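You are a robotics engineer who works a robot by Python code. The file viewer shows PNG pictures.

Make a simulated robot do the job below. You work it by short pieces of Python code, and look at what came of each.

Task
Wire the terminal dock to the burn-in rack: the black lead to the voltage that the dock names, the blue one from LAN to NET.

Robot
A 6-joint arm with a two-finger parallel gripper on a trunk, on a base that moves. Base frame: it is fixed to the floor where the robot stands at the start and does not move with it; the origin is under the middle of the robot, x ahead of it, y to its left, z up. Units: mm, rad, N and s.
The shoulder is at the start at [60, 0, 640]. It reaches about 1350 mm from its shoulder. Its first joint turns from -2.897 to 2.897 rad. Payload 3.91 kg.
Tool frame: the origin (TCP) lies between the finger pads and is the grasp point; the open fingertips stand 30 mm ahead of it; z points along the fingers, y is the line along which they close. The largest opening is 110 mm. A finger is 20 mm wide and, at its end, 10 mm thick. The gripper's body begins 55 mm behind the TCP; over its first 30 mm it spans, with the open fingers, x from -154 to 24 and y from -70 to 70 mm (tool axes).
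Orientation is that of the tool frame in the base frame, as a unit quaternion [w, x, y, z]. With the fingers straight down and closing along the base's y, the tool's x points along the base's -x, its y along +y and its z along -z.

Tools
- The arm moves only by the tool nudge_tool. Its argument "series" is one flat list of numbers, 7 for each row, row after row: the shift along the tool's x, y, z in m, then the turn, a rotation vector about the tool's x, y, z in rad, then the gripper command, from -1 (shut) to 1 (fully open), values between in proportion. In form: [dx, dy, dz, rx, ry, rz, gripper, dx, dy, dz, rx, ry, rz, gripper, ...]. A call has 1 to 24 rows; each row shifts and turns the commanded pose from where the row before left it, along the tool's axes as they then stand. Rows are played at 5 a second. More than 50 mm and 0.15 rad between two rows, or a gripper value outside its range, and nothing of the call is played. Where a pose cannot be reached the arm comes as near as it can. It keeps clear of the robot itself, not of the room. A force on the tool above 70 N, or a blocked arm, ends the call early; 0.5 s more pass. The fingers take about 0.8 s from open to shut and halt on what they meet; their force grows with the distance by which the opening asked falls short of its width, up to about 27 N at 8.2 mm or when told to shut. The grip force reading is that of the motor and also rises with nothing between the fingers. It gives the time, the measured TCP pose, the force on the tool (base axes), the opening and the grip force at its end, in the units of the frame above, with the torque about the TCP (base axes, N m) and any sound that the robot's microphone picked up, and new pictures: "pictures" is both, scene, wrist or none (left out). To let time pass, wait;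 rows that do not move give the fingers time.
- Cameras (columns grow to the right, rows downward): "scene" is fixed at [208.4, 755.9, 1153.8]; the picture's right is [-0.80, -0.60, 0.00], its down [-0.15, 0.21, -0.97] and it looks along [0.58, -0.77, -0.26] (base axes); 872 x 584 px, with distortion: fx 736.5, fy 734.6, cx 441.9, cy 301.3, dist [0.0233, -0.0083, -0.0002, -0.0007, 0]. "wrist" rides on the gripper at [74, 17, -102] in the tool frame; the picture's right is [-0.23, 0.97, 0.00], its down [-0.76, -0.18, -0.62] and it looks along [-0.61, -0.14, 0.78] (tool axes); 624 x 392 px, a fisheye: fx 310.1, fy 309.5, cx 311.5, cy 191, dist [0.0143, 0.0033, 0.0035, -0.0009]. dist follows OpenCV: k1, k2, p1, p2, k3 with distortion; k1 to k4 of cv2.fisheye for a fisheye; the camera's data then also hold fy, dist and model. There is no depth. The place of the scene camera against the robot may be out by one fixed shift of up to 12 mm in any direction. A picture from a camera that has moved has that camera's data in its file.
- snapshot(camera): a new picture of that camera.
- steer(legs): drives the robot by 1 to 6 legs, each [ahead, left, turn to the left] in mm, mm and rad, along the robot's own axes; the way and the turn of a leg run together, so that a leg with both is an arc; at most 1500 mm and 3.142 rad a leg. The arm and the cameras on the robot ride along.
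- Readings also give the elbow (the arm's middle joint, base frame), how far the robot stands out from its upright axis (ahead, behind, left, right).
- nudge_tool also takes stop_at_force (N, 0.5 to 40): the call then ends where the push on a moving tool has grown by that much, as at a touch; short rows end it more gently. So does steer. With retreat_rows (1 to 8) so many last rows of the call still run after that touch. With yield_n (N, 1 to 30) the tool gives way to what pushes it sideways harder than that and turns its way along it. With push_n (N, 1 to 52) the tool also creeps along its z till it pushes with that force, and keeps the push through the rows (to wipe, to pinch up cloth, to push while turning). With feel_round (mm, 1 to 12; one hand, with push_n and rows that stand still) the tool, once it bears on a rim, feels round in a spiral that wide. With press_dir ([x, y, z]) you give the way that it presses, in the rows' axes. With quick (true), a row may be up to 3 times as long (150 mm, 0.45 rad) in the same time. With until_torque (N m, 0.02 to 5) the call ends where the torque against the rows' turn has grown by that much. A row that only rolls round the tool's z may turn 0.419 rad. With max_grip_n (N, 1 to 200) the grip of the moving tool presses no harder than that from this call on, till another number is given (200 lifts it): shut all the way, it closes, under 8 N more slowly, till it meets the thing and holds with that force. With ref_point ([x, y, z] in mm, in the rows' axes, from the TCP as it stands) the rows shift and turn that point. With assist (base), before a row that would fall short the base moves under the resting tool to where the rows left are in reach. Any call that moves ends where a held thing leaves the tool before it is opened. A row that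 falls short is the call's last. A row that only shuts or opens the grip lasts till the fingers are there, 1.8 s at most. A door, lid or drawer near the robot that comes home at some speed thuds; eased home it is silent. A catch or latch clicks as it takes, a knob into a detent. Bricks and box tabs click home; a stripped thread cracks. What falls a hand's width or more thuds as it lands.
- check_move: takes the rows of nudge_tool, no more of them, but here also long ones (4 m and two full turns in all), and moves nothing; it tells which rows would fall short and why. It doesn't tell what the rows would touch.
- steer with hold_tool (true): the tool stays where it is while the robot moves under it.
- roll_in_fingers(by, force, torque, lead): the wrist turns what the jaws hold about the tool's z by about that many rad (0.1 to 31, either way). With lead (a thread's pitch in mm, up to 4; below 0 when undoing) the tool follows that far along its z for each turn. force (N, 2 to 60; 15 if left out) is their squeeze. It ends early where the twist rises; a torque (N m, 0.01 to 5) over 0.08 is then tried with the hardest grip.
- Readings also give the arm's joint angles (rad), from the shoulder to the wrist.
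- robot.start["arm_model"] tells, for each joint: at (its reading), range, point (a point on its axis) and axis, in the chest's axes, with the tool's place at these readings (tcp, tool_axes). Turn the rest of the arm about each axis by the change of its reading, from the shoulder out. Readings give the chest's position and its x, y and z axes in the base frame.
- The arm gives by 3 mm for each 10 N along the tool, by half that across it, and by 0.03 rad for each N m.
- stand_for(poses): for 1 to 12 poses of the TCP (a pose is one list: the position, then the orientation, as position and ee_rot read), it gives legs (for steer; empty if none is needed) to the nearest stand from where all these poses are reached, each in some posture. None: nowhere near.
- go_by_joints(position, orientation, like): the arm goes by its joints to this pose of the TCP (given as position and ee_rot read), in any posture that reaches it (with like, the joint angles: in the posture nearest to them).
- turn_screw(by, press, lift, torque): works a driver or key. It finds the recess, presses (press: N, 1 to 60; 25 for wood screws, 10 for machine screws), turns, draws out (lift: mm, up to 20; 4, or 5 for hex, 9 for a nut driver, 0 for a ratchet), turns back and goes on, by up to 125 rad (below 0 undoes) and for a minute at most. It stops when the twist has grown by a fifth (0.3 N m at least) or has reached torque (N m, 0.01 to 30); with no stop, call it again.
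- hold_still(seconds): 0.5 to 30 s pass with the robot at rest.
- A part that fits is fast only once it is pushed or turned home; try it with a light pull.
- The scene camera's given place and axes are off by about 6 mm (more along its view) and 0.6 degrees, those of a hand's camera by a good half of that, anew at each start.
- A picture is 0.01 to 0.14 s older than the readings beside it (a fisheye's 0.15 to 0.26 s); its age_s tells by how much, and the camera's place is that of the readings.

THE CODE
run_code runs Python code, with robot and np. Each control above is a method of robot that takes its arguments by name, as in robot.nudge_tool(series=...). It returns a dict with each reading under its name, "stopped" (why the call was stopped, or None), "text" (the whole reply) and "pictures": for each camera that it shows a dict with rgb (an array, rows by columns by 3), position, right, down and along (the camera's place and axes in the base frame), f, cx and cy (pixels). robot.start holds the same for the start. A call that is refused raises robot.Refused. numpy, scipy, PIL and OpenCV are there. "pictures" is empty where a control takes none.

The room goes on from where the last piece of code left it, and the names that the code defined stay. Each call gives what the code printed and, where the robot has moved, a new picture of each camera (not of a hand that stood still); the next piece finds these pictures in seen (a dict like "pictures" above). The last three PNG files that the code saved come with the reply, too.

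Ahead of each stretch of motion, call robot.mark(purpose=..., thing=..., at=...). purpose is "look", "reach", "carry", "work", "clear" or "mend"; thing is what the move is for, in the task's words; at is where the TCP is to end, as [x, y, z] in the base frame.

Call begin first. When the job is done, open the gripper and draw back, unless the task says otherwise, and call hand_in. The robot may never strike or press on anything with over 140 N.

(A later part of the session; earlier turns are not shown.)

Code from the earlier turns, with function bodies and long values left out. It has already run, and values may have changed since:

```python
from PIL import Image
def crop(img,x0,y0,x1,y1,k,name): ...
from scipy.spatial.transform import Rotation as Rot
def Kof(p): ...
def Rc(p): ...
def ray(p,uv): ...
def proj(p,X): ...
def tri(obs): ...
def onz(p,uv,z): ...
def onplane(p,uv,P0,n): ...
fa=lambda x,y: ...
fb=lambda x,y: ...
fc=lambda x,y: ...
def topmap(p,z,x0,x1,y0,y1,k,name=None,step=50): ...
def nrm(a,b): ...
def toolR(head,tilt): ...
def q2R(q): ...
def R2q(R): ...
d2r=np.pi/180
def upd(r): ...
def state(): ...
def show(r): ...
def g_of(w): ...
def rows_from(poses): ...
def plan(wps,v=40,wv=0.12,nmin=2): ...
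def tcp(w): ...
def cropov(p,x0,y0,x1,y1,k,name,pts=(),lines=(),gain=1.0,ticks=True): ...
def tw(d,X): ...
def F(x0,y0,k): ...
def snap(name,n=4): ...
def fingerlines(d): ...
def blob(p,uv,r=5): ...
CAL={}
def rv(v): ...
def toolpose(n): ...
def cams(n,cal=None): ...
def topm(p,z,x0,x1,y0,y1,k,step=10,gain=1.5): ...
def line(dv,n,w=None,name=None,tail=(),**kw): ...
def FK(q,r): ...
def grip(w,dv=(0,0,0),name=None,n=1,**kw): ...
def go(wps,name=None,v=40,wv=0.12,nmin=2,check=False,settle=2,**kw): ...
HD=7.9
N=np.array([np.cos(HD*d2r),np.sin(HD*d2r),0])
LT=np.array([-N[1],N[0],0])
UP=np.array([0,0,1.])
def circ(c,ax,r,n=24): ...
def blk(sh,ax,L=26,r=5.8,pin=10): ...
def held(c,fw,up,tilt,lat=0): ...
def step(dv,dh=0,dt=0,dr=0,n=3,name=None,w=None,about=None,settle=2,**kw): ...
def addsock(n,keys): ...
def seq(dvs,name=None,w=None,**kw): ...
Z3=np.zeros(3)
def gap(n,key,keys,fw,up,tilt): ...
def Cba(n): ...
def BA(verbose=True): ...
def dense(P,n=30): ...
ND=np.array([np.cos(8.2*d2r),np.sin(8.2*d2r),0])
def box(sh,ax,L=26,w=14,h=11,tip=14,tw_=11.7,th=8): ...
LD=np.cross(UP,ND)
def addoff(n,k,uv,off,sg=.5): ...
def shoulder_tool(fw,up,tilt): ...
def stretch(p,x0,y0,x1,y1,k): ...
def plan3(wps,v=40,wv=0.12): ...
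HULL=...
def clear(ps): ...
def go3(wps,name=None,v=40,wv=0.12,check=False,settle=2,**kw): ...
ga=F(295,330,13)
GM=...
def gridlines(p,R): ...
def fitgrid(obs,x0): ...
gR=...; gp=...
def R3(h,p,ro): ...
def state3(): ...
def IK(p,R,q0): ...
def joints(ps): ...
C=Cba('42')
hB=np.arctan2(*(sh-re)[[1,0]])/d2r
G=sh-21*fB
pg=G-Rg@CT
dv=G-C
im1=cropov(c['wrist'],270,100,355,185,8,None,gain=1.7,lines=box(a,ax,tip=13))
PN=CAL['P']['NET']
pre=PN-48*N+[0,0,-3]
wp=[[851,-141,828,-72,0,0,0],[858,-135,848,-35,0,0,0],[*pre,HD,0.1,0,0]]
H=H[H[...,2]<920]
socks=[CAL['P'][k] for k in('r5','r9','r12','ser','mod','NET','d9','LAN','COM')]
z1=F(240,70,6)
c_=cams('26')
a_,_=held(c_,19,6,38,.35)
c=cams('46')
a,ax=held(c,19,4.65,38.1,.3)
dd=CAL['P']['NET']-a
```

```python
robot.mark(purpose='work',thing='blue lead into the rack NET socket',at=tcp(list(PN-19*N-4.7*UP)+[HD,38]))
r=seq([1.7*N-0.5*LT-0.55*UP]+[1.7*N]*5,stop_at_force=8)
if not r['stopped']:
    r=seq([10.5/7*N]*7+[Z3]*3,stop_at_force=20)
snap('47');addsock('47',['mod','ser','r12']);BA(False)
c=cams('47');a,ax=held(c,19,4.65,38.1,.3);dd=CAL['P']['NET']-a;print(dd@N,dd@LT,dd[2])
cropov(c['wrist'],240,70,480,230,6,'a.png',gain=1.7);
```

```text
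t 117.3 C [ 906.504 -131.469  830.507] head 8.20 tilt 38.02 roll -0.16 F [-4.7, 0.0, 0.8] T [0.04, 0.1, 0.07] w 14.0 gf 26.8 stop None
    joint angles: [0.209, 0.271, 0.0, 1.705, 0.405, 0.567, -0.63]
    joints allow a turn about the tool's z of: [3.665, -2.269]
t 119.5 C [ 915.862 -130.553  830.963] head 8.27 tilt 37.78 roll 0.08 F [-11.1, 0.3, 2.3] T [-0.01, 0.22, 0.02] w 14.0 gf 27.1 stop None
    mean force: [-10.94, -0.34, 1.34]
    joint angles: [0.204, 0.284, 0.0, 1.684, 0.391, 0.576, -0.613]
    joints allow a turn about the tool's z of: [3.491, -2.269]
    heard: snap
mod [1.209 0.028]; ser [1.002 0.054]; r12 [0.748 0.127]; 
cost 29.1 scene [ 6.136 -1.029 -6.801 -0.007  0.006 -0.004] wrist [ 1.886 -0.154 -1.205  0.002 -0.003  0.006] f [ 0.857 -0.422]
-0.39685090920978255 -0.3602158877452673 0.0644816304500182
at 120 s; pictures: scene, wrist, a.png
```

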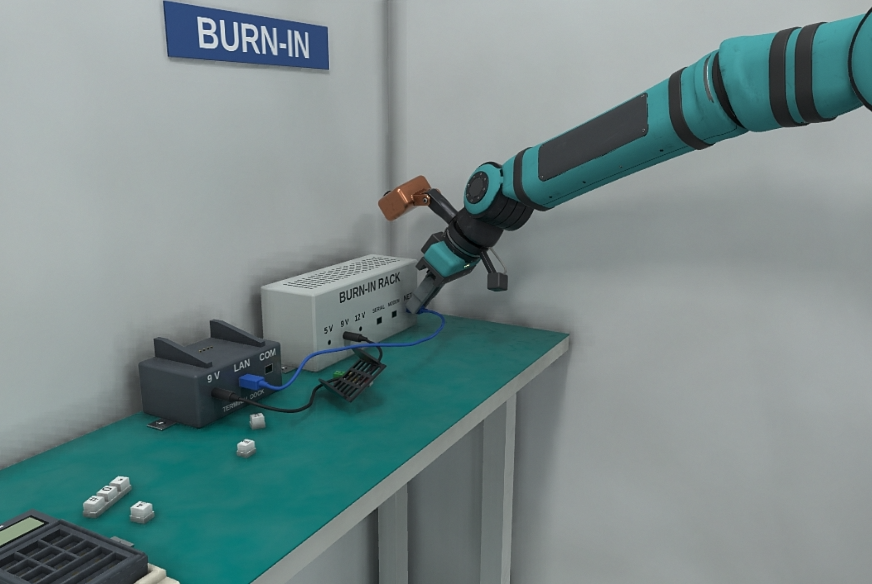

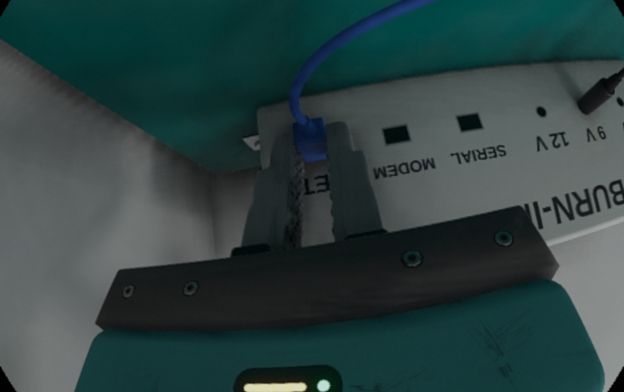

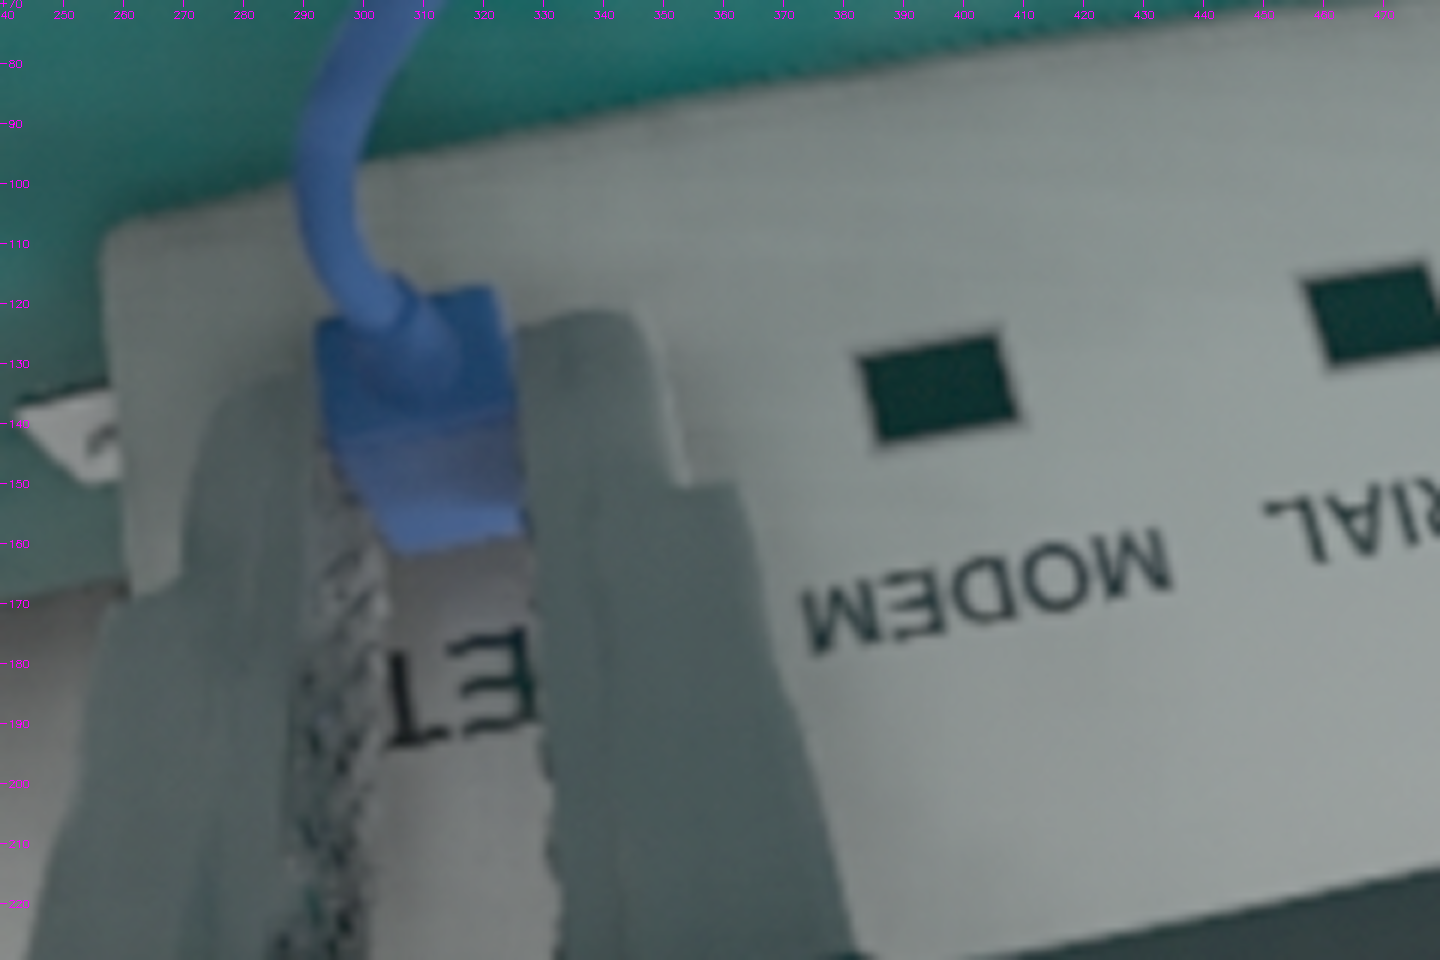

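```python
p_home=state()[0].copy()
r=seq([-1.75*N]*3+[Z3]*4,name='48')
assert (p_home-state()[0])@N<1.8
robot.mark(purpose='clear',thing='blue lead, plug in the rack',at=tcp([892,-133,868,8,38]))
r=grip(30,n=0)
robot.mark(purpose='mend',thing='black grid: put it back where it stood',at=tcp([780,145,835,-19,38]))
wp=[[892,-133,868,8,0,0,30],[835,-85,888,14,0,0,50],[775,0,886,18,0,0,76]]
go3(wp,check=True,v=26)
r=go3(wp,'49',v=26)
c=cams('49')
cropov(c['wrist'],340,20,600,200,5,'a.png',gain=2.0)
cropov(c['scene'],195,280,445,435,5,'b.png',gain=1.6);
```

```text
t 121.0 C [ 915.793 -130.556  830.675] head 8.09 tilt 38.39 roll -0.14 F [5.3, 1.4, -1.4] T [0.03, -0.09, -0.01] w 14.0 gf 26.9 stop None
    mean force: [4.04, 0.37, -0.94]
    joint angles: [0.204, 0.279, 0.0, 1.693, 0.401, 0.56, -0.621]
    joints allow a turn about the tool's z of: [3.491, -2.269]
t 122.5 C [ 914.232 -130.896  830.756] head 8.13 tilt 38.29 roll -0.03 F [-0.7, -0.2, 0.0] T [-0.02, 0.02, -0.03] w 29.9 gf 0.1 stop None
    mean force: [-0.3, -0.01, 0.24]
    joint angles: [0.204, 0.281, 0.0, 1.691, 0.4, 0.564, -0.62]
    joints allow a turn about the tool's z of: [3.491, -2.269]
hull: above bench 86, to side wall 37, to back wall 49
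13 every row is in reach
t 125.4 C [775.383  -0.777 886.881] head 17.76 tilt 37.88 roll -0.38 F [0.1, -0.2, -0.1] T [-0.01, -0.04, 0.01] w 76.6 gf 0.0 stop None
    mean force: [0.05, 0.33, -0.25]
    joint angles: [0.07, 0.016, 0.0, 1.92, 0.398, 0.614, -0.641]
    joints allow a turn about the tool's z of: [3.665, -2.269]
  state [775.383  -0.777 886.881  17.758  -0.125  -0.377  76.   ]
at 125 s; pictures: scene, wrist, a.png, b.png
```

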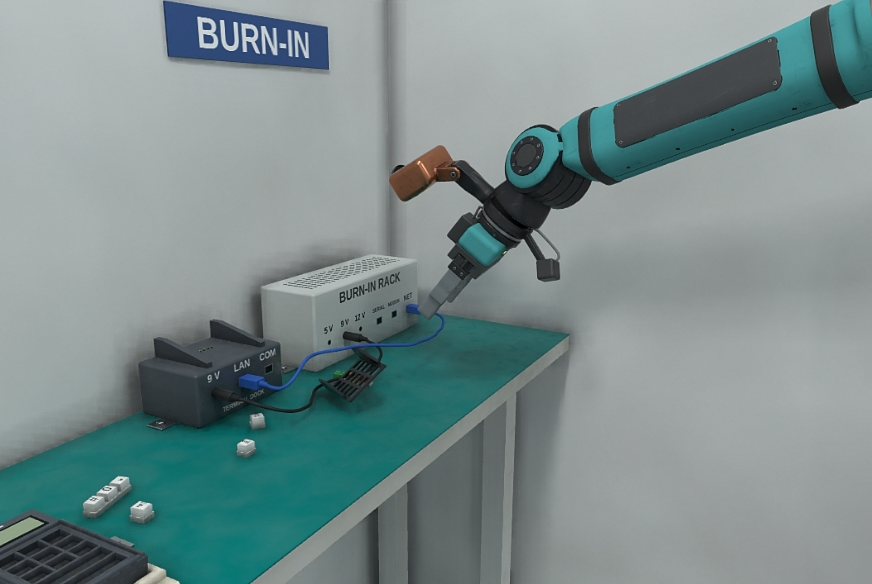

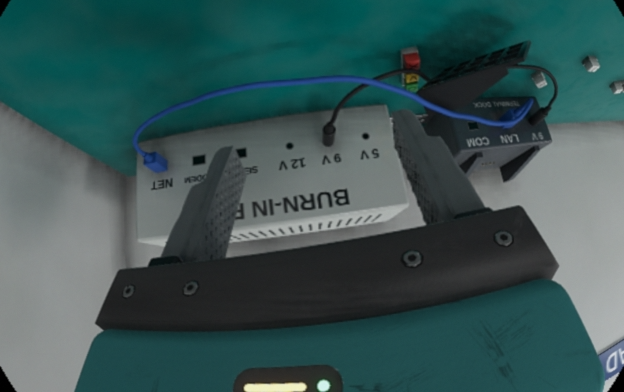

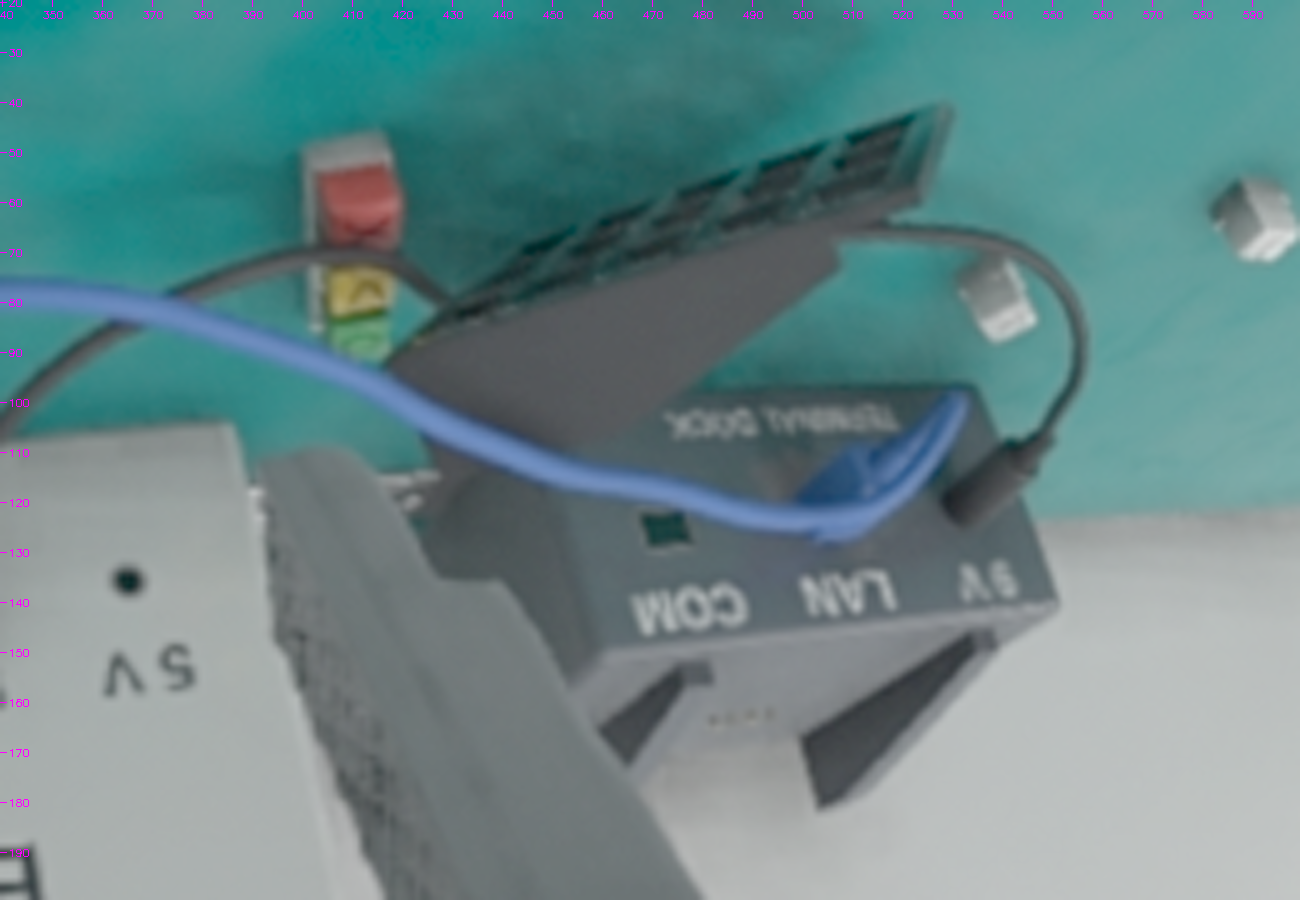

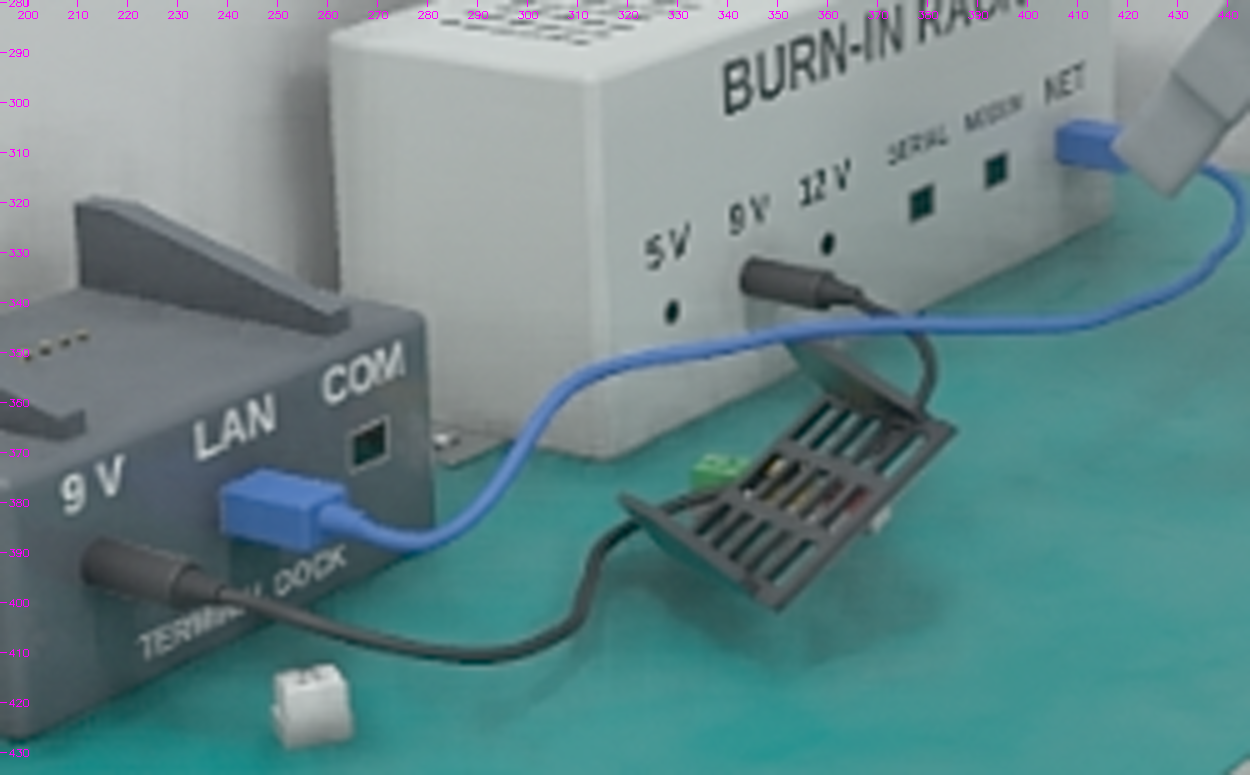

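```python
addsock('49',['r5','r12','mod']);BA(False);c=cams('49');S=c['scene'];W=c['wrist'];gw=F(340,20,5);gs=F(195,280,5)
ob=[(S,'hrt',ga(310,640)),(S,'lr',ga(722,942)),(S,'hft',ga(735,226)),(S,'lf',ga(1190,464)),(S,'hfb',ga(843,375)),(S,'kf',ga(858,265)),(S,'sr',ga(648,862)),
(W,'lr',gw(953,105)),(W,'lf',gw(922,205)),(W,'sf',gw(842,262)),(W,[-30,-44,0],gw(385,358)),(W,'hft',gw(441,488))]
gp,gR=fitgrid(ob,np.r_[gp,Rot.from_matrix(gR).as_rotvec()])
for k in GM: print('  ',k,gp+gR@np.array(GM[k],float))
wc=dense([gw(*u) for u in[(0,293),(150,305),(280,345),(380,388),(470,440),(560,475),(680,497),(760,517),(850,522),(910,490),(960,402)]])
for u in[(520,460),(560,395),(620,362),(700,350),(780,337),(860,325),(940,323),(1020,325)]:
    res=[tri([(S,gs(*u)),(W,w)]) for w in wc];i=np.argmin([x[1][0] for x in res]);print('blue',u,res[i],gR.T@(res[i][0]-gp))
wc=dense([gw(*u) for u in[(0,425),(60,362),(130,322),(220,282),(320,255),(390,262),(445,300)]])
for u in[(890,312),(920,345),(929,380),(921,410)]:
    res=[tri([(S,gs(*u)),(W,w)]) for w in wc];i=np.argmin([x[1][0] for x in res]);print('black',u,res[i],wc[i],gR.T@(res[i][0]-gp))
wc=dense([gw(*u) for u in[(1050,430),(1080,360),(1065,290),(1000,243),(920,232),(840,230)]])
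for u in[(300,620),(400,648),(480,655),(540,640),(575,615)]:
    res=[tri([(S,gs(*u)),(W,w)]) for w in wc];i=np.argmin([x[1][0] for x in res]);print('black2',u,res[i],wc[i],gR.T@(res[i][0]-gp))
cropov(W,380,25,560,135,8,'a.png',gain=2.2,lines=gridlines(gp,gR))
cropov(S,295,330,405,420,12,'b.png',gain=2.2,lines=gridlines(gp,gR));
```

```text
r5 [-0.258  0.165]; r12 [-0.364  0.27 ]; mod [-0.369  0.285]; 
cost 29.2 scene [ 6.103 -1.016 -6.802 -0.007  0.006 -0.004] wrist [ 1.875 -0.164 -1.188  0.002 -0.003  0.006] f [ 0.855 -0.418]
grid [796.547 139.372 825.419] ypr [71.134 36.589 14.354] rms 0.6641277585879047
   lr [766.945 183.035 817.851]
   lf [751.367 137.447 853.615]
   hrb [842.57  142.23  798.778]
   hfb [828.354  99.094 834.907]
   hrt [851.58  151.728 816.488]
   hft [836.521 107.66  851.06 ]
   kr [822.035 167.133 823.255]
   kf [806.976 123.066 857.828]
   sr [780.733 178.723 820.038]
   sf [765.675 134.655 854.61 ]
blue (520, 460) (array([883.435, 154.198, 819.928]), [0.0, 0.0]) [ 37.097 -69.877  39.249]
blue (560, 395) (array([846.755, 173.522, 850.532]), [0.0, 0.0]) [ 24.013 -23.157  56.611]
blue (620, 362) (array([829.888, 169.503, 861.416]), [0.0, 0.0]) [10.093 -8.154 56.097]
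blue (700, 350) (array([826.066, 146.548, 859.191]), [0.0, 0.0]) [ -7.014 -15.676  42.053]
blue (780, 337) (array([824.182, 120.511, 856.07 ]), [0.0, 0.0]) [-25.426 -26.458  26.691]
blue (860, 325) (array([814.865, 101.309, 856.16 ]), [0.0, 0.0]) [-42.489 -27.045  13.881]
blue (940, 323) (array([804.673,  82.533, 853.964]), [0.0, 0.0]) [-58.091 -27.133  -0.876]
blue (1020, 325) (array([797.736,  59.188, 848.763]), [0.0, 0.0]) [-74.53  -32.718 -18.729]
black (890, 312) (array([855.781,  42.398, 832.634]), [3.9, 3.9]) [339.6 104.6] [-62.601 -93.974 -14.649]
black (920, 345) (array([846.312,  43.403, 829.193]), [0.1, 0.1]) [343.07   99.735] [-62.245 -85.976 -20.846]
black (929, 380) (array([831.891,  56.218, 825.686]), [0.0, 0.0]) [362.502  85.55 ] [-54.163 -68.336 -23.674]
black (921, 410) (array([821.688,  71.068, 823.609]), [0.0, 0.0]) [384.179  75.773] [-44.291 -53.155 -22.665]
black2 (300, 620) (array([824.045, 272.59 , 830.767]), [0.0, 0.0]) [554.77   96.066] [105.169  37.531  77.862]
black2 (400, 648) (array([808.373, 258.528, 823.559]), [0.1, 0.1]) [554.495  81.512] [94.712 43.343 59.096]
black2 (480, 655) (array([802.27 , 241.19 , 817.534]), [0.0, 0.0]) [546.027  71.262] [83.546 39.591 43.753]
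black2 (540, 640) (array([800.968, 224.568, 815.877]), [0.0, 0.0]) [535.783  67.141] [71.566 32.862 34.165]
black2 (575, 615) (array([794.219, 219.939, 822.14 ]), [0.0, 0.0]) [540.005  68.341] [62.564 37.875 34.035]
at 125 s; pictures: a.png, b.png
```

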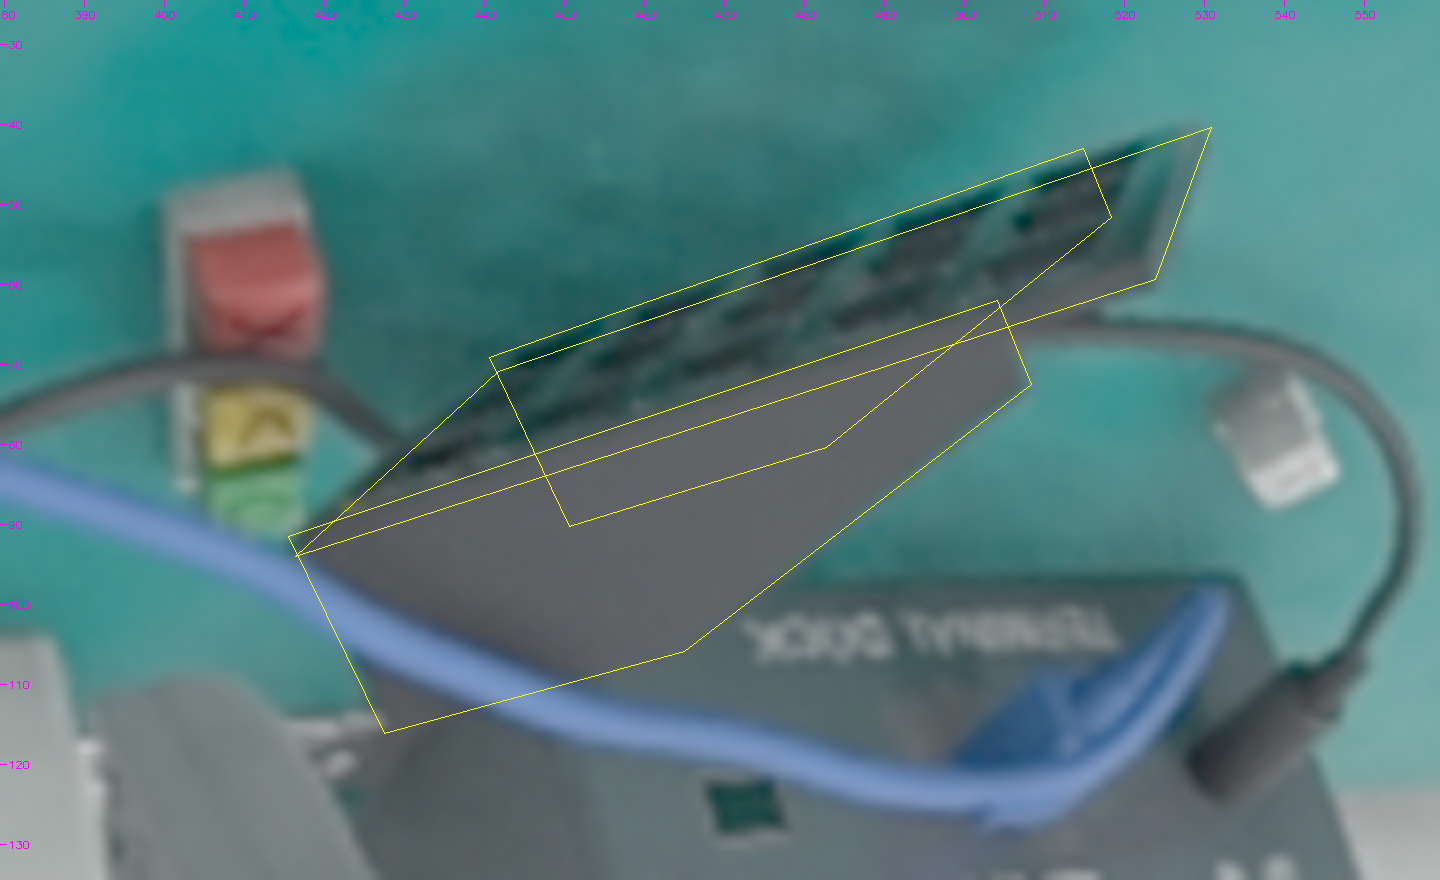

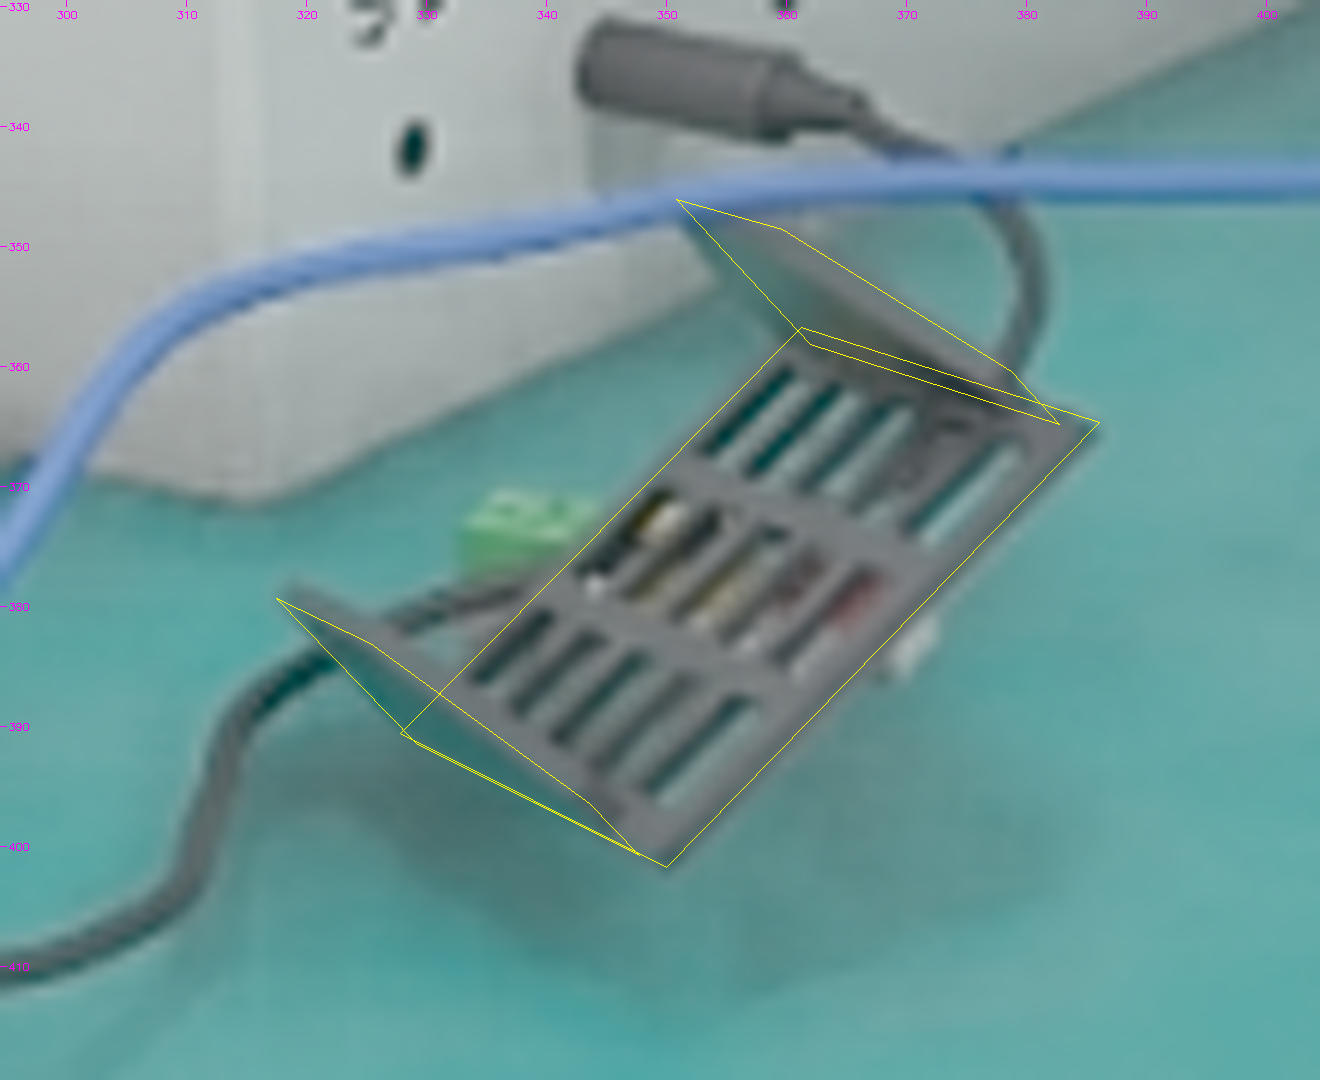

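```python
def gpose(gp,gR,loc,w):
    M=np.c_[-gR[:,1],gR[:,0],gR[:,2]];e=Rot.from_matrix(M).as_euler('ZYX',degrees=True);return [*(gp+gR@np.array(loc,float)),e[0],-e[1],e[2],w]
def fingerpts(p,R,w): return p+np.array([[a,s_*(w/2+b),z] for a in(-10,0,10) for s_ in(1,-1) for z,bs in((30,(0,10)),(15,(0,10)),(5,(0,15)),(-20,(0,15))) for b in bs])@R.T
gpts=np.vstack([np.linspace(a,b,20) for L in gridlines(gp,gR) for a,b in zip(L[:-1],L[1:])])
bpts=dense([(847,237,835),(825,222,838),(830,170,861),(826,146,859),(824,120,856),(815,101,856),(805,82,854),(798,59,849),(810,-20,835)],5)
hov=gpose(gp,gR,[0,48,24],72);print(hov)
wp=[[745,90,905,0,-4,-12,74],[748,165,888,-20,-9,-30,72],hov]
ps=plan3(wp,22,.1);FP=np.vstack([fingerpts(*x) for x in ps])
print('to grid',np.linalg.norm(FP[:,None]-gpts,axis=2).min(),'to blue',np.linalg.norm(FP[:,None]-bpts,axis=2).min(),'low',FP[:,2].min());print(joints(ps)[::3])
go3(wp,check=True,v=22,wv=.1)
r=go3(wp,'50',v=22,wv=.1)
c=cams('50')
cropov(c['wrist'],170,20,450,210,5,'a.png',gain=2.1,lines=gridlines(gp,gR))
cropov(c['wrist'],170,20,450,210,5,'b.png',gain=2.1);
```

```text
[np.float64(764.9490069605293), np.float64(172.3117443492087), np.float64(853.6420785659882), np.float64(-27.53885216150333), np.float64(-11.481404461347093), np.float64(-37.46277339407464), 72]
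to grid 23.151673805580476 to blue 30.41381155100662 low 826.2226539479087
[[ 0.054  0.007  0.     1.924  0.347  0.607 -0.577]
 [-0.101 -0.031  0.     1.935 -0.118  0.61  -0.002]
 [-0.294  0.019  0.     1.876 -0.563  0.841  0.562]
 [-0.426  0.14   0.     1.768 -0.722  1.159  0.8  ]
 [-0.455  0.272  0.     1.678 -0.751  1.368  0.864]]
hull: above bench 70, to side wall 180, to back wall 73
16 every row is in reach
t 129.2 C [763.397 175.25  852.577] head -18.72 tilt 28.54 roll -36.48 F [-0.4, -0.4, -0.8] T [-0.02, 0.0, -0.03] w 73.9 gf 0.1 stop None
    mean force: [0.26, 0.05, -0.31]
    joint angles: [-0.456, 0.286, 0.0, 1.67, -0.749, 1.382, 0.869]
    joints allow a turn about the tool's z of: [2.094, -3.84]
  state [763.397 175.25  852.577 -27.385 -11.522 -37.355  72.   ]
at 129 s; pictures: scene, wrist, a.png, b.png
```

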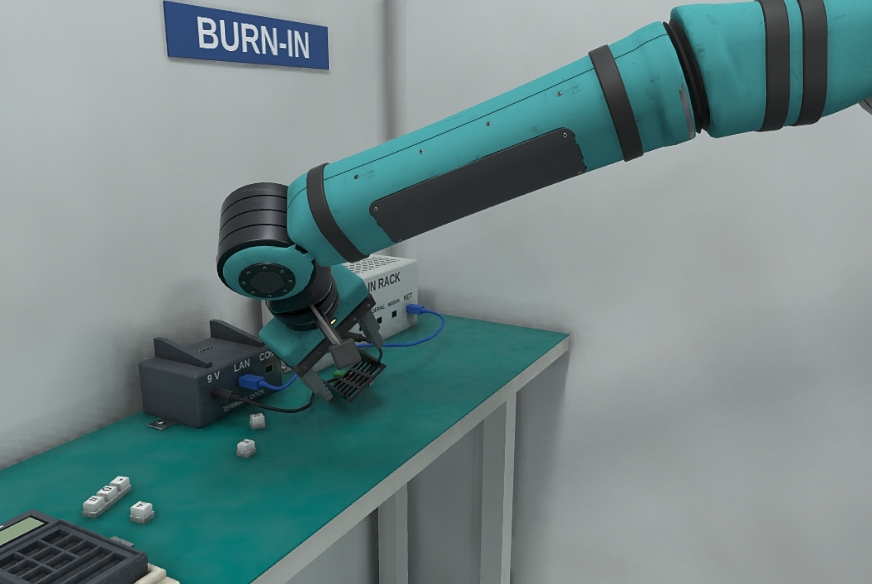

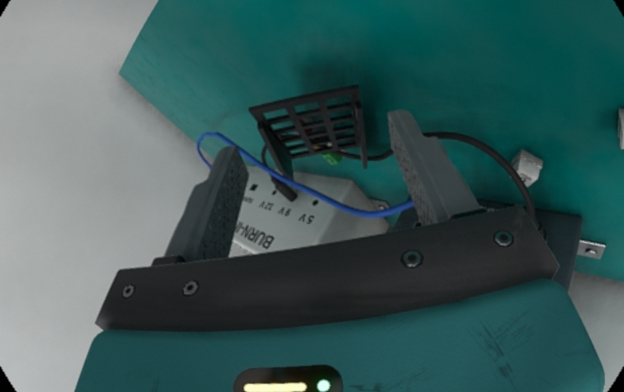

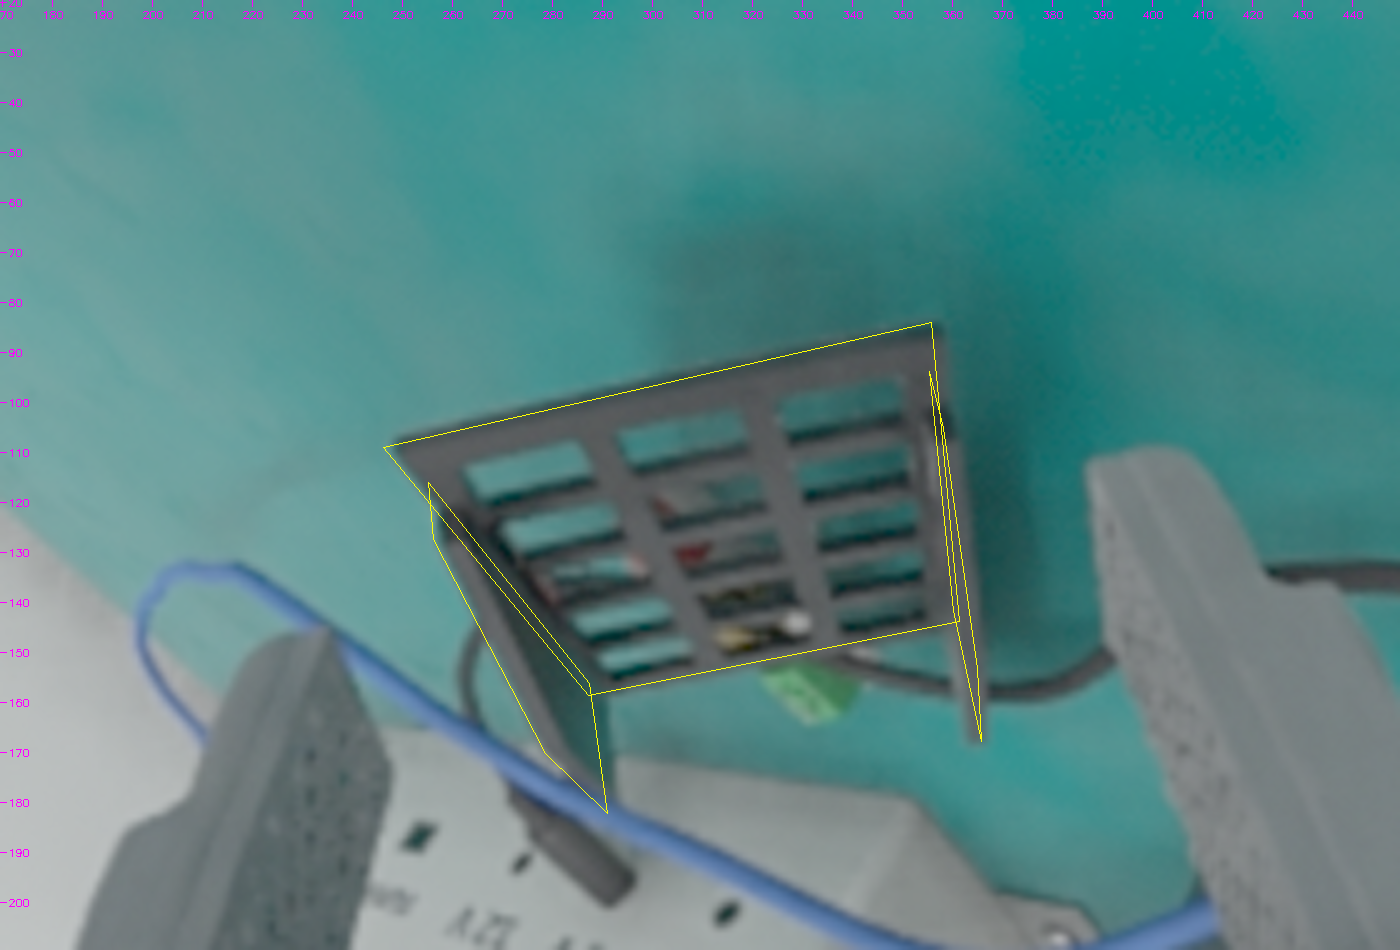

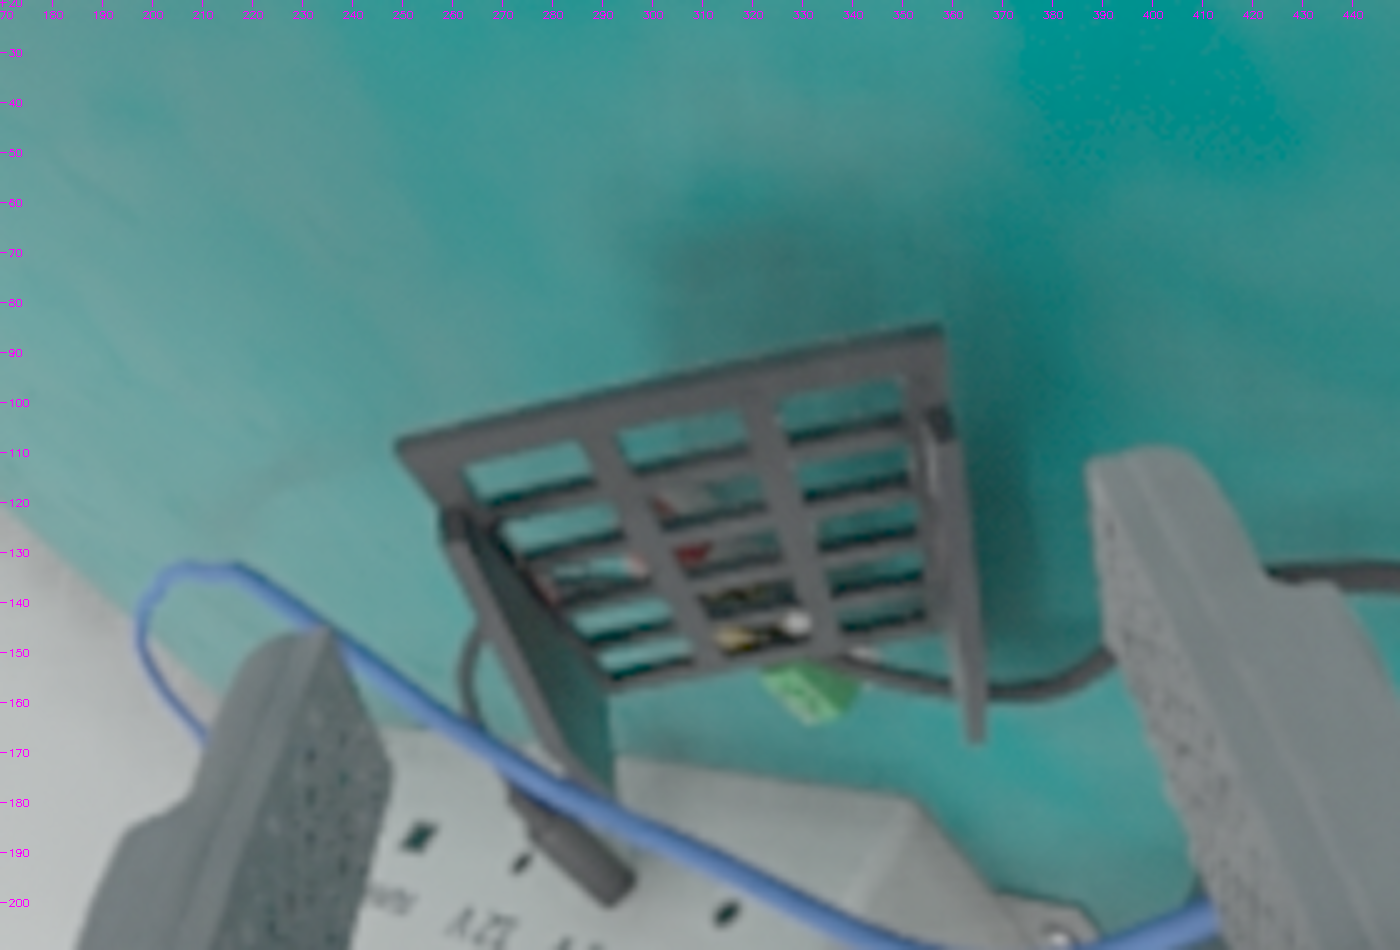

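```python
dv=gp+gR@np.array([0.6,19,2.5])-Cba('50');print(dv)
r=step(dv,n=5,w=69,name='51',stop_at_force=5)
c=cams('51')
cropov(c['wrist'],170,40,450,230,5,'a.png',gain=2.1,lines=gridlines(gp,gR)+fingerlines(c))
print(gR.T@(Cba('51')-gp))
```

```text
[ 17.24  -26.146 -21.731]
t 131.3 C [780.665 147.189 831.752] head -18.51 tilt 28.29 roll -36.43 F [0.0, 0.0, 0.0] T [0.0, 0.01, 0.0] w 68.6 gf 0.1 stop None
    mean force: [0.16, -0.26, 0.53]
    joint angles: [-0.412, 0.304, 0.0, 1.686, -0.764, 1.333, 0.862]
    joints allow a turn about the tool's z of: [2.094, -3.84]
[-1.796 18.54   1.849]
at 131 s; pictures: scene, wrist, a.png
```

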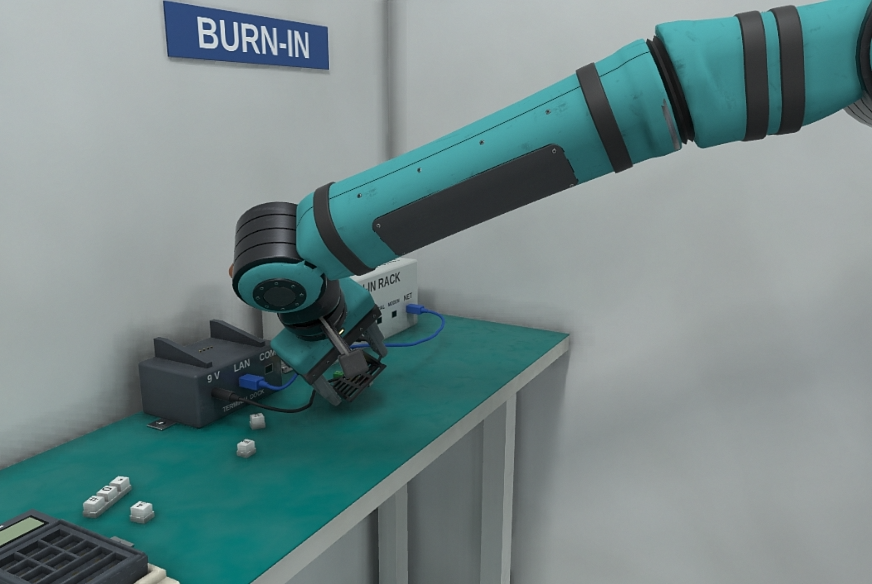

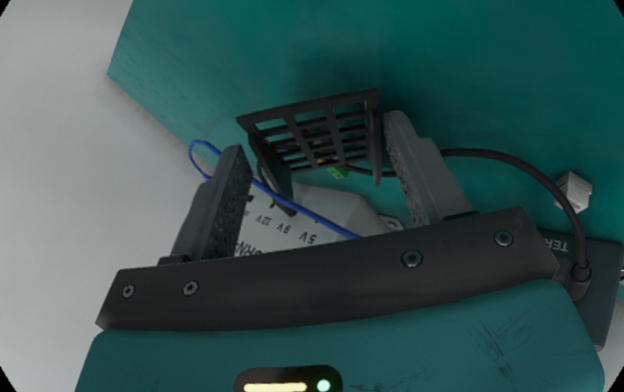

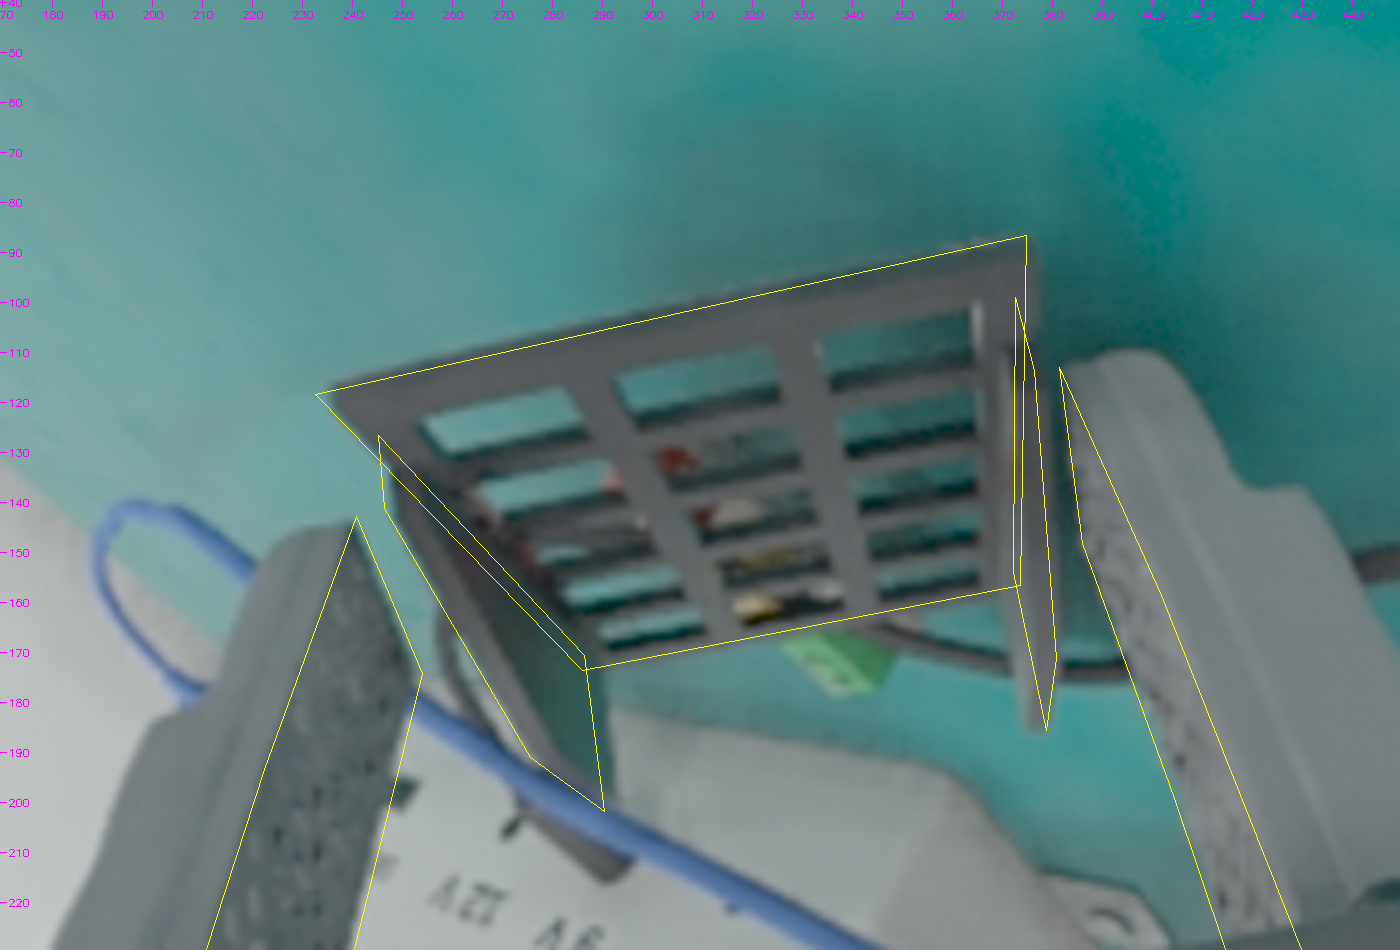

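```python
r=grip(0,dv=2.0*gR[:,0],n=4,max_grip_n=10,name='52')
print(r['width'])
assert 52<r['width']<62
d_=gR[:,1]*6
r=seq([d_*0.5+1.0*UP]+[d_]*4+[Z3]*2,name='53',stop_at_force=4)
c=cams('53')
Image.fromarray(np.hstack([cropov(cams(n)['wrist'],215,70,435,230,3.3,None,gain=2.1) for n in('52','53')])).save('a.png')
cropov(c['scene'],195,300,445,455,5,'b.png',gain=1.7);
```

```text
t 133.2 C [780.897 148.65  831.477] head -18.72 tilt 28.54 roll -36.48 F [-0.3, 0.2, 0.7] T [-0.03, -0.02, 0.01] w 59.7 gf 8.0 stop None
    mean force: [-0.34, -0.01, 0.58]
    joint angles: [-0.414, 0.305, 0.0, 1.684, -0.764, 1.332, 0.866]
    joints allow a turn about the tool's z of: [2.094, -3.84]
59.7
t 135.5 C [757.832 160.794 836.727] head -18.74 tilt 28.51 roll -36.64 F [-0.4, -0.4, 0.2] T [0.02, -0.01, 0.02] w 59.7 gf 8.2 stop None
    mean force: [0.1, -0.13, -0.09]
    joint angles: [-0.442, 0.278, 0.0, 1.712, -0.757, 1.351, 0.883]
    joints allow a turn about the tool's z of: [2.094, -3.84]
at 136 s; pictures: scene, wrist, a.png, b.png
```

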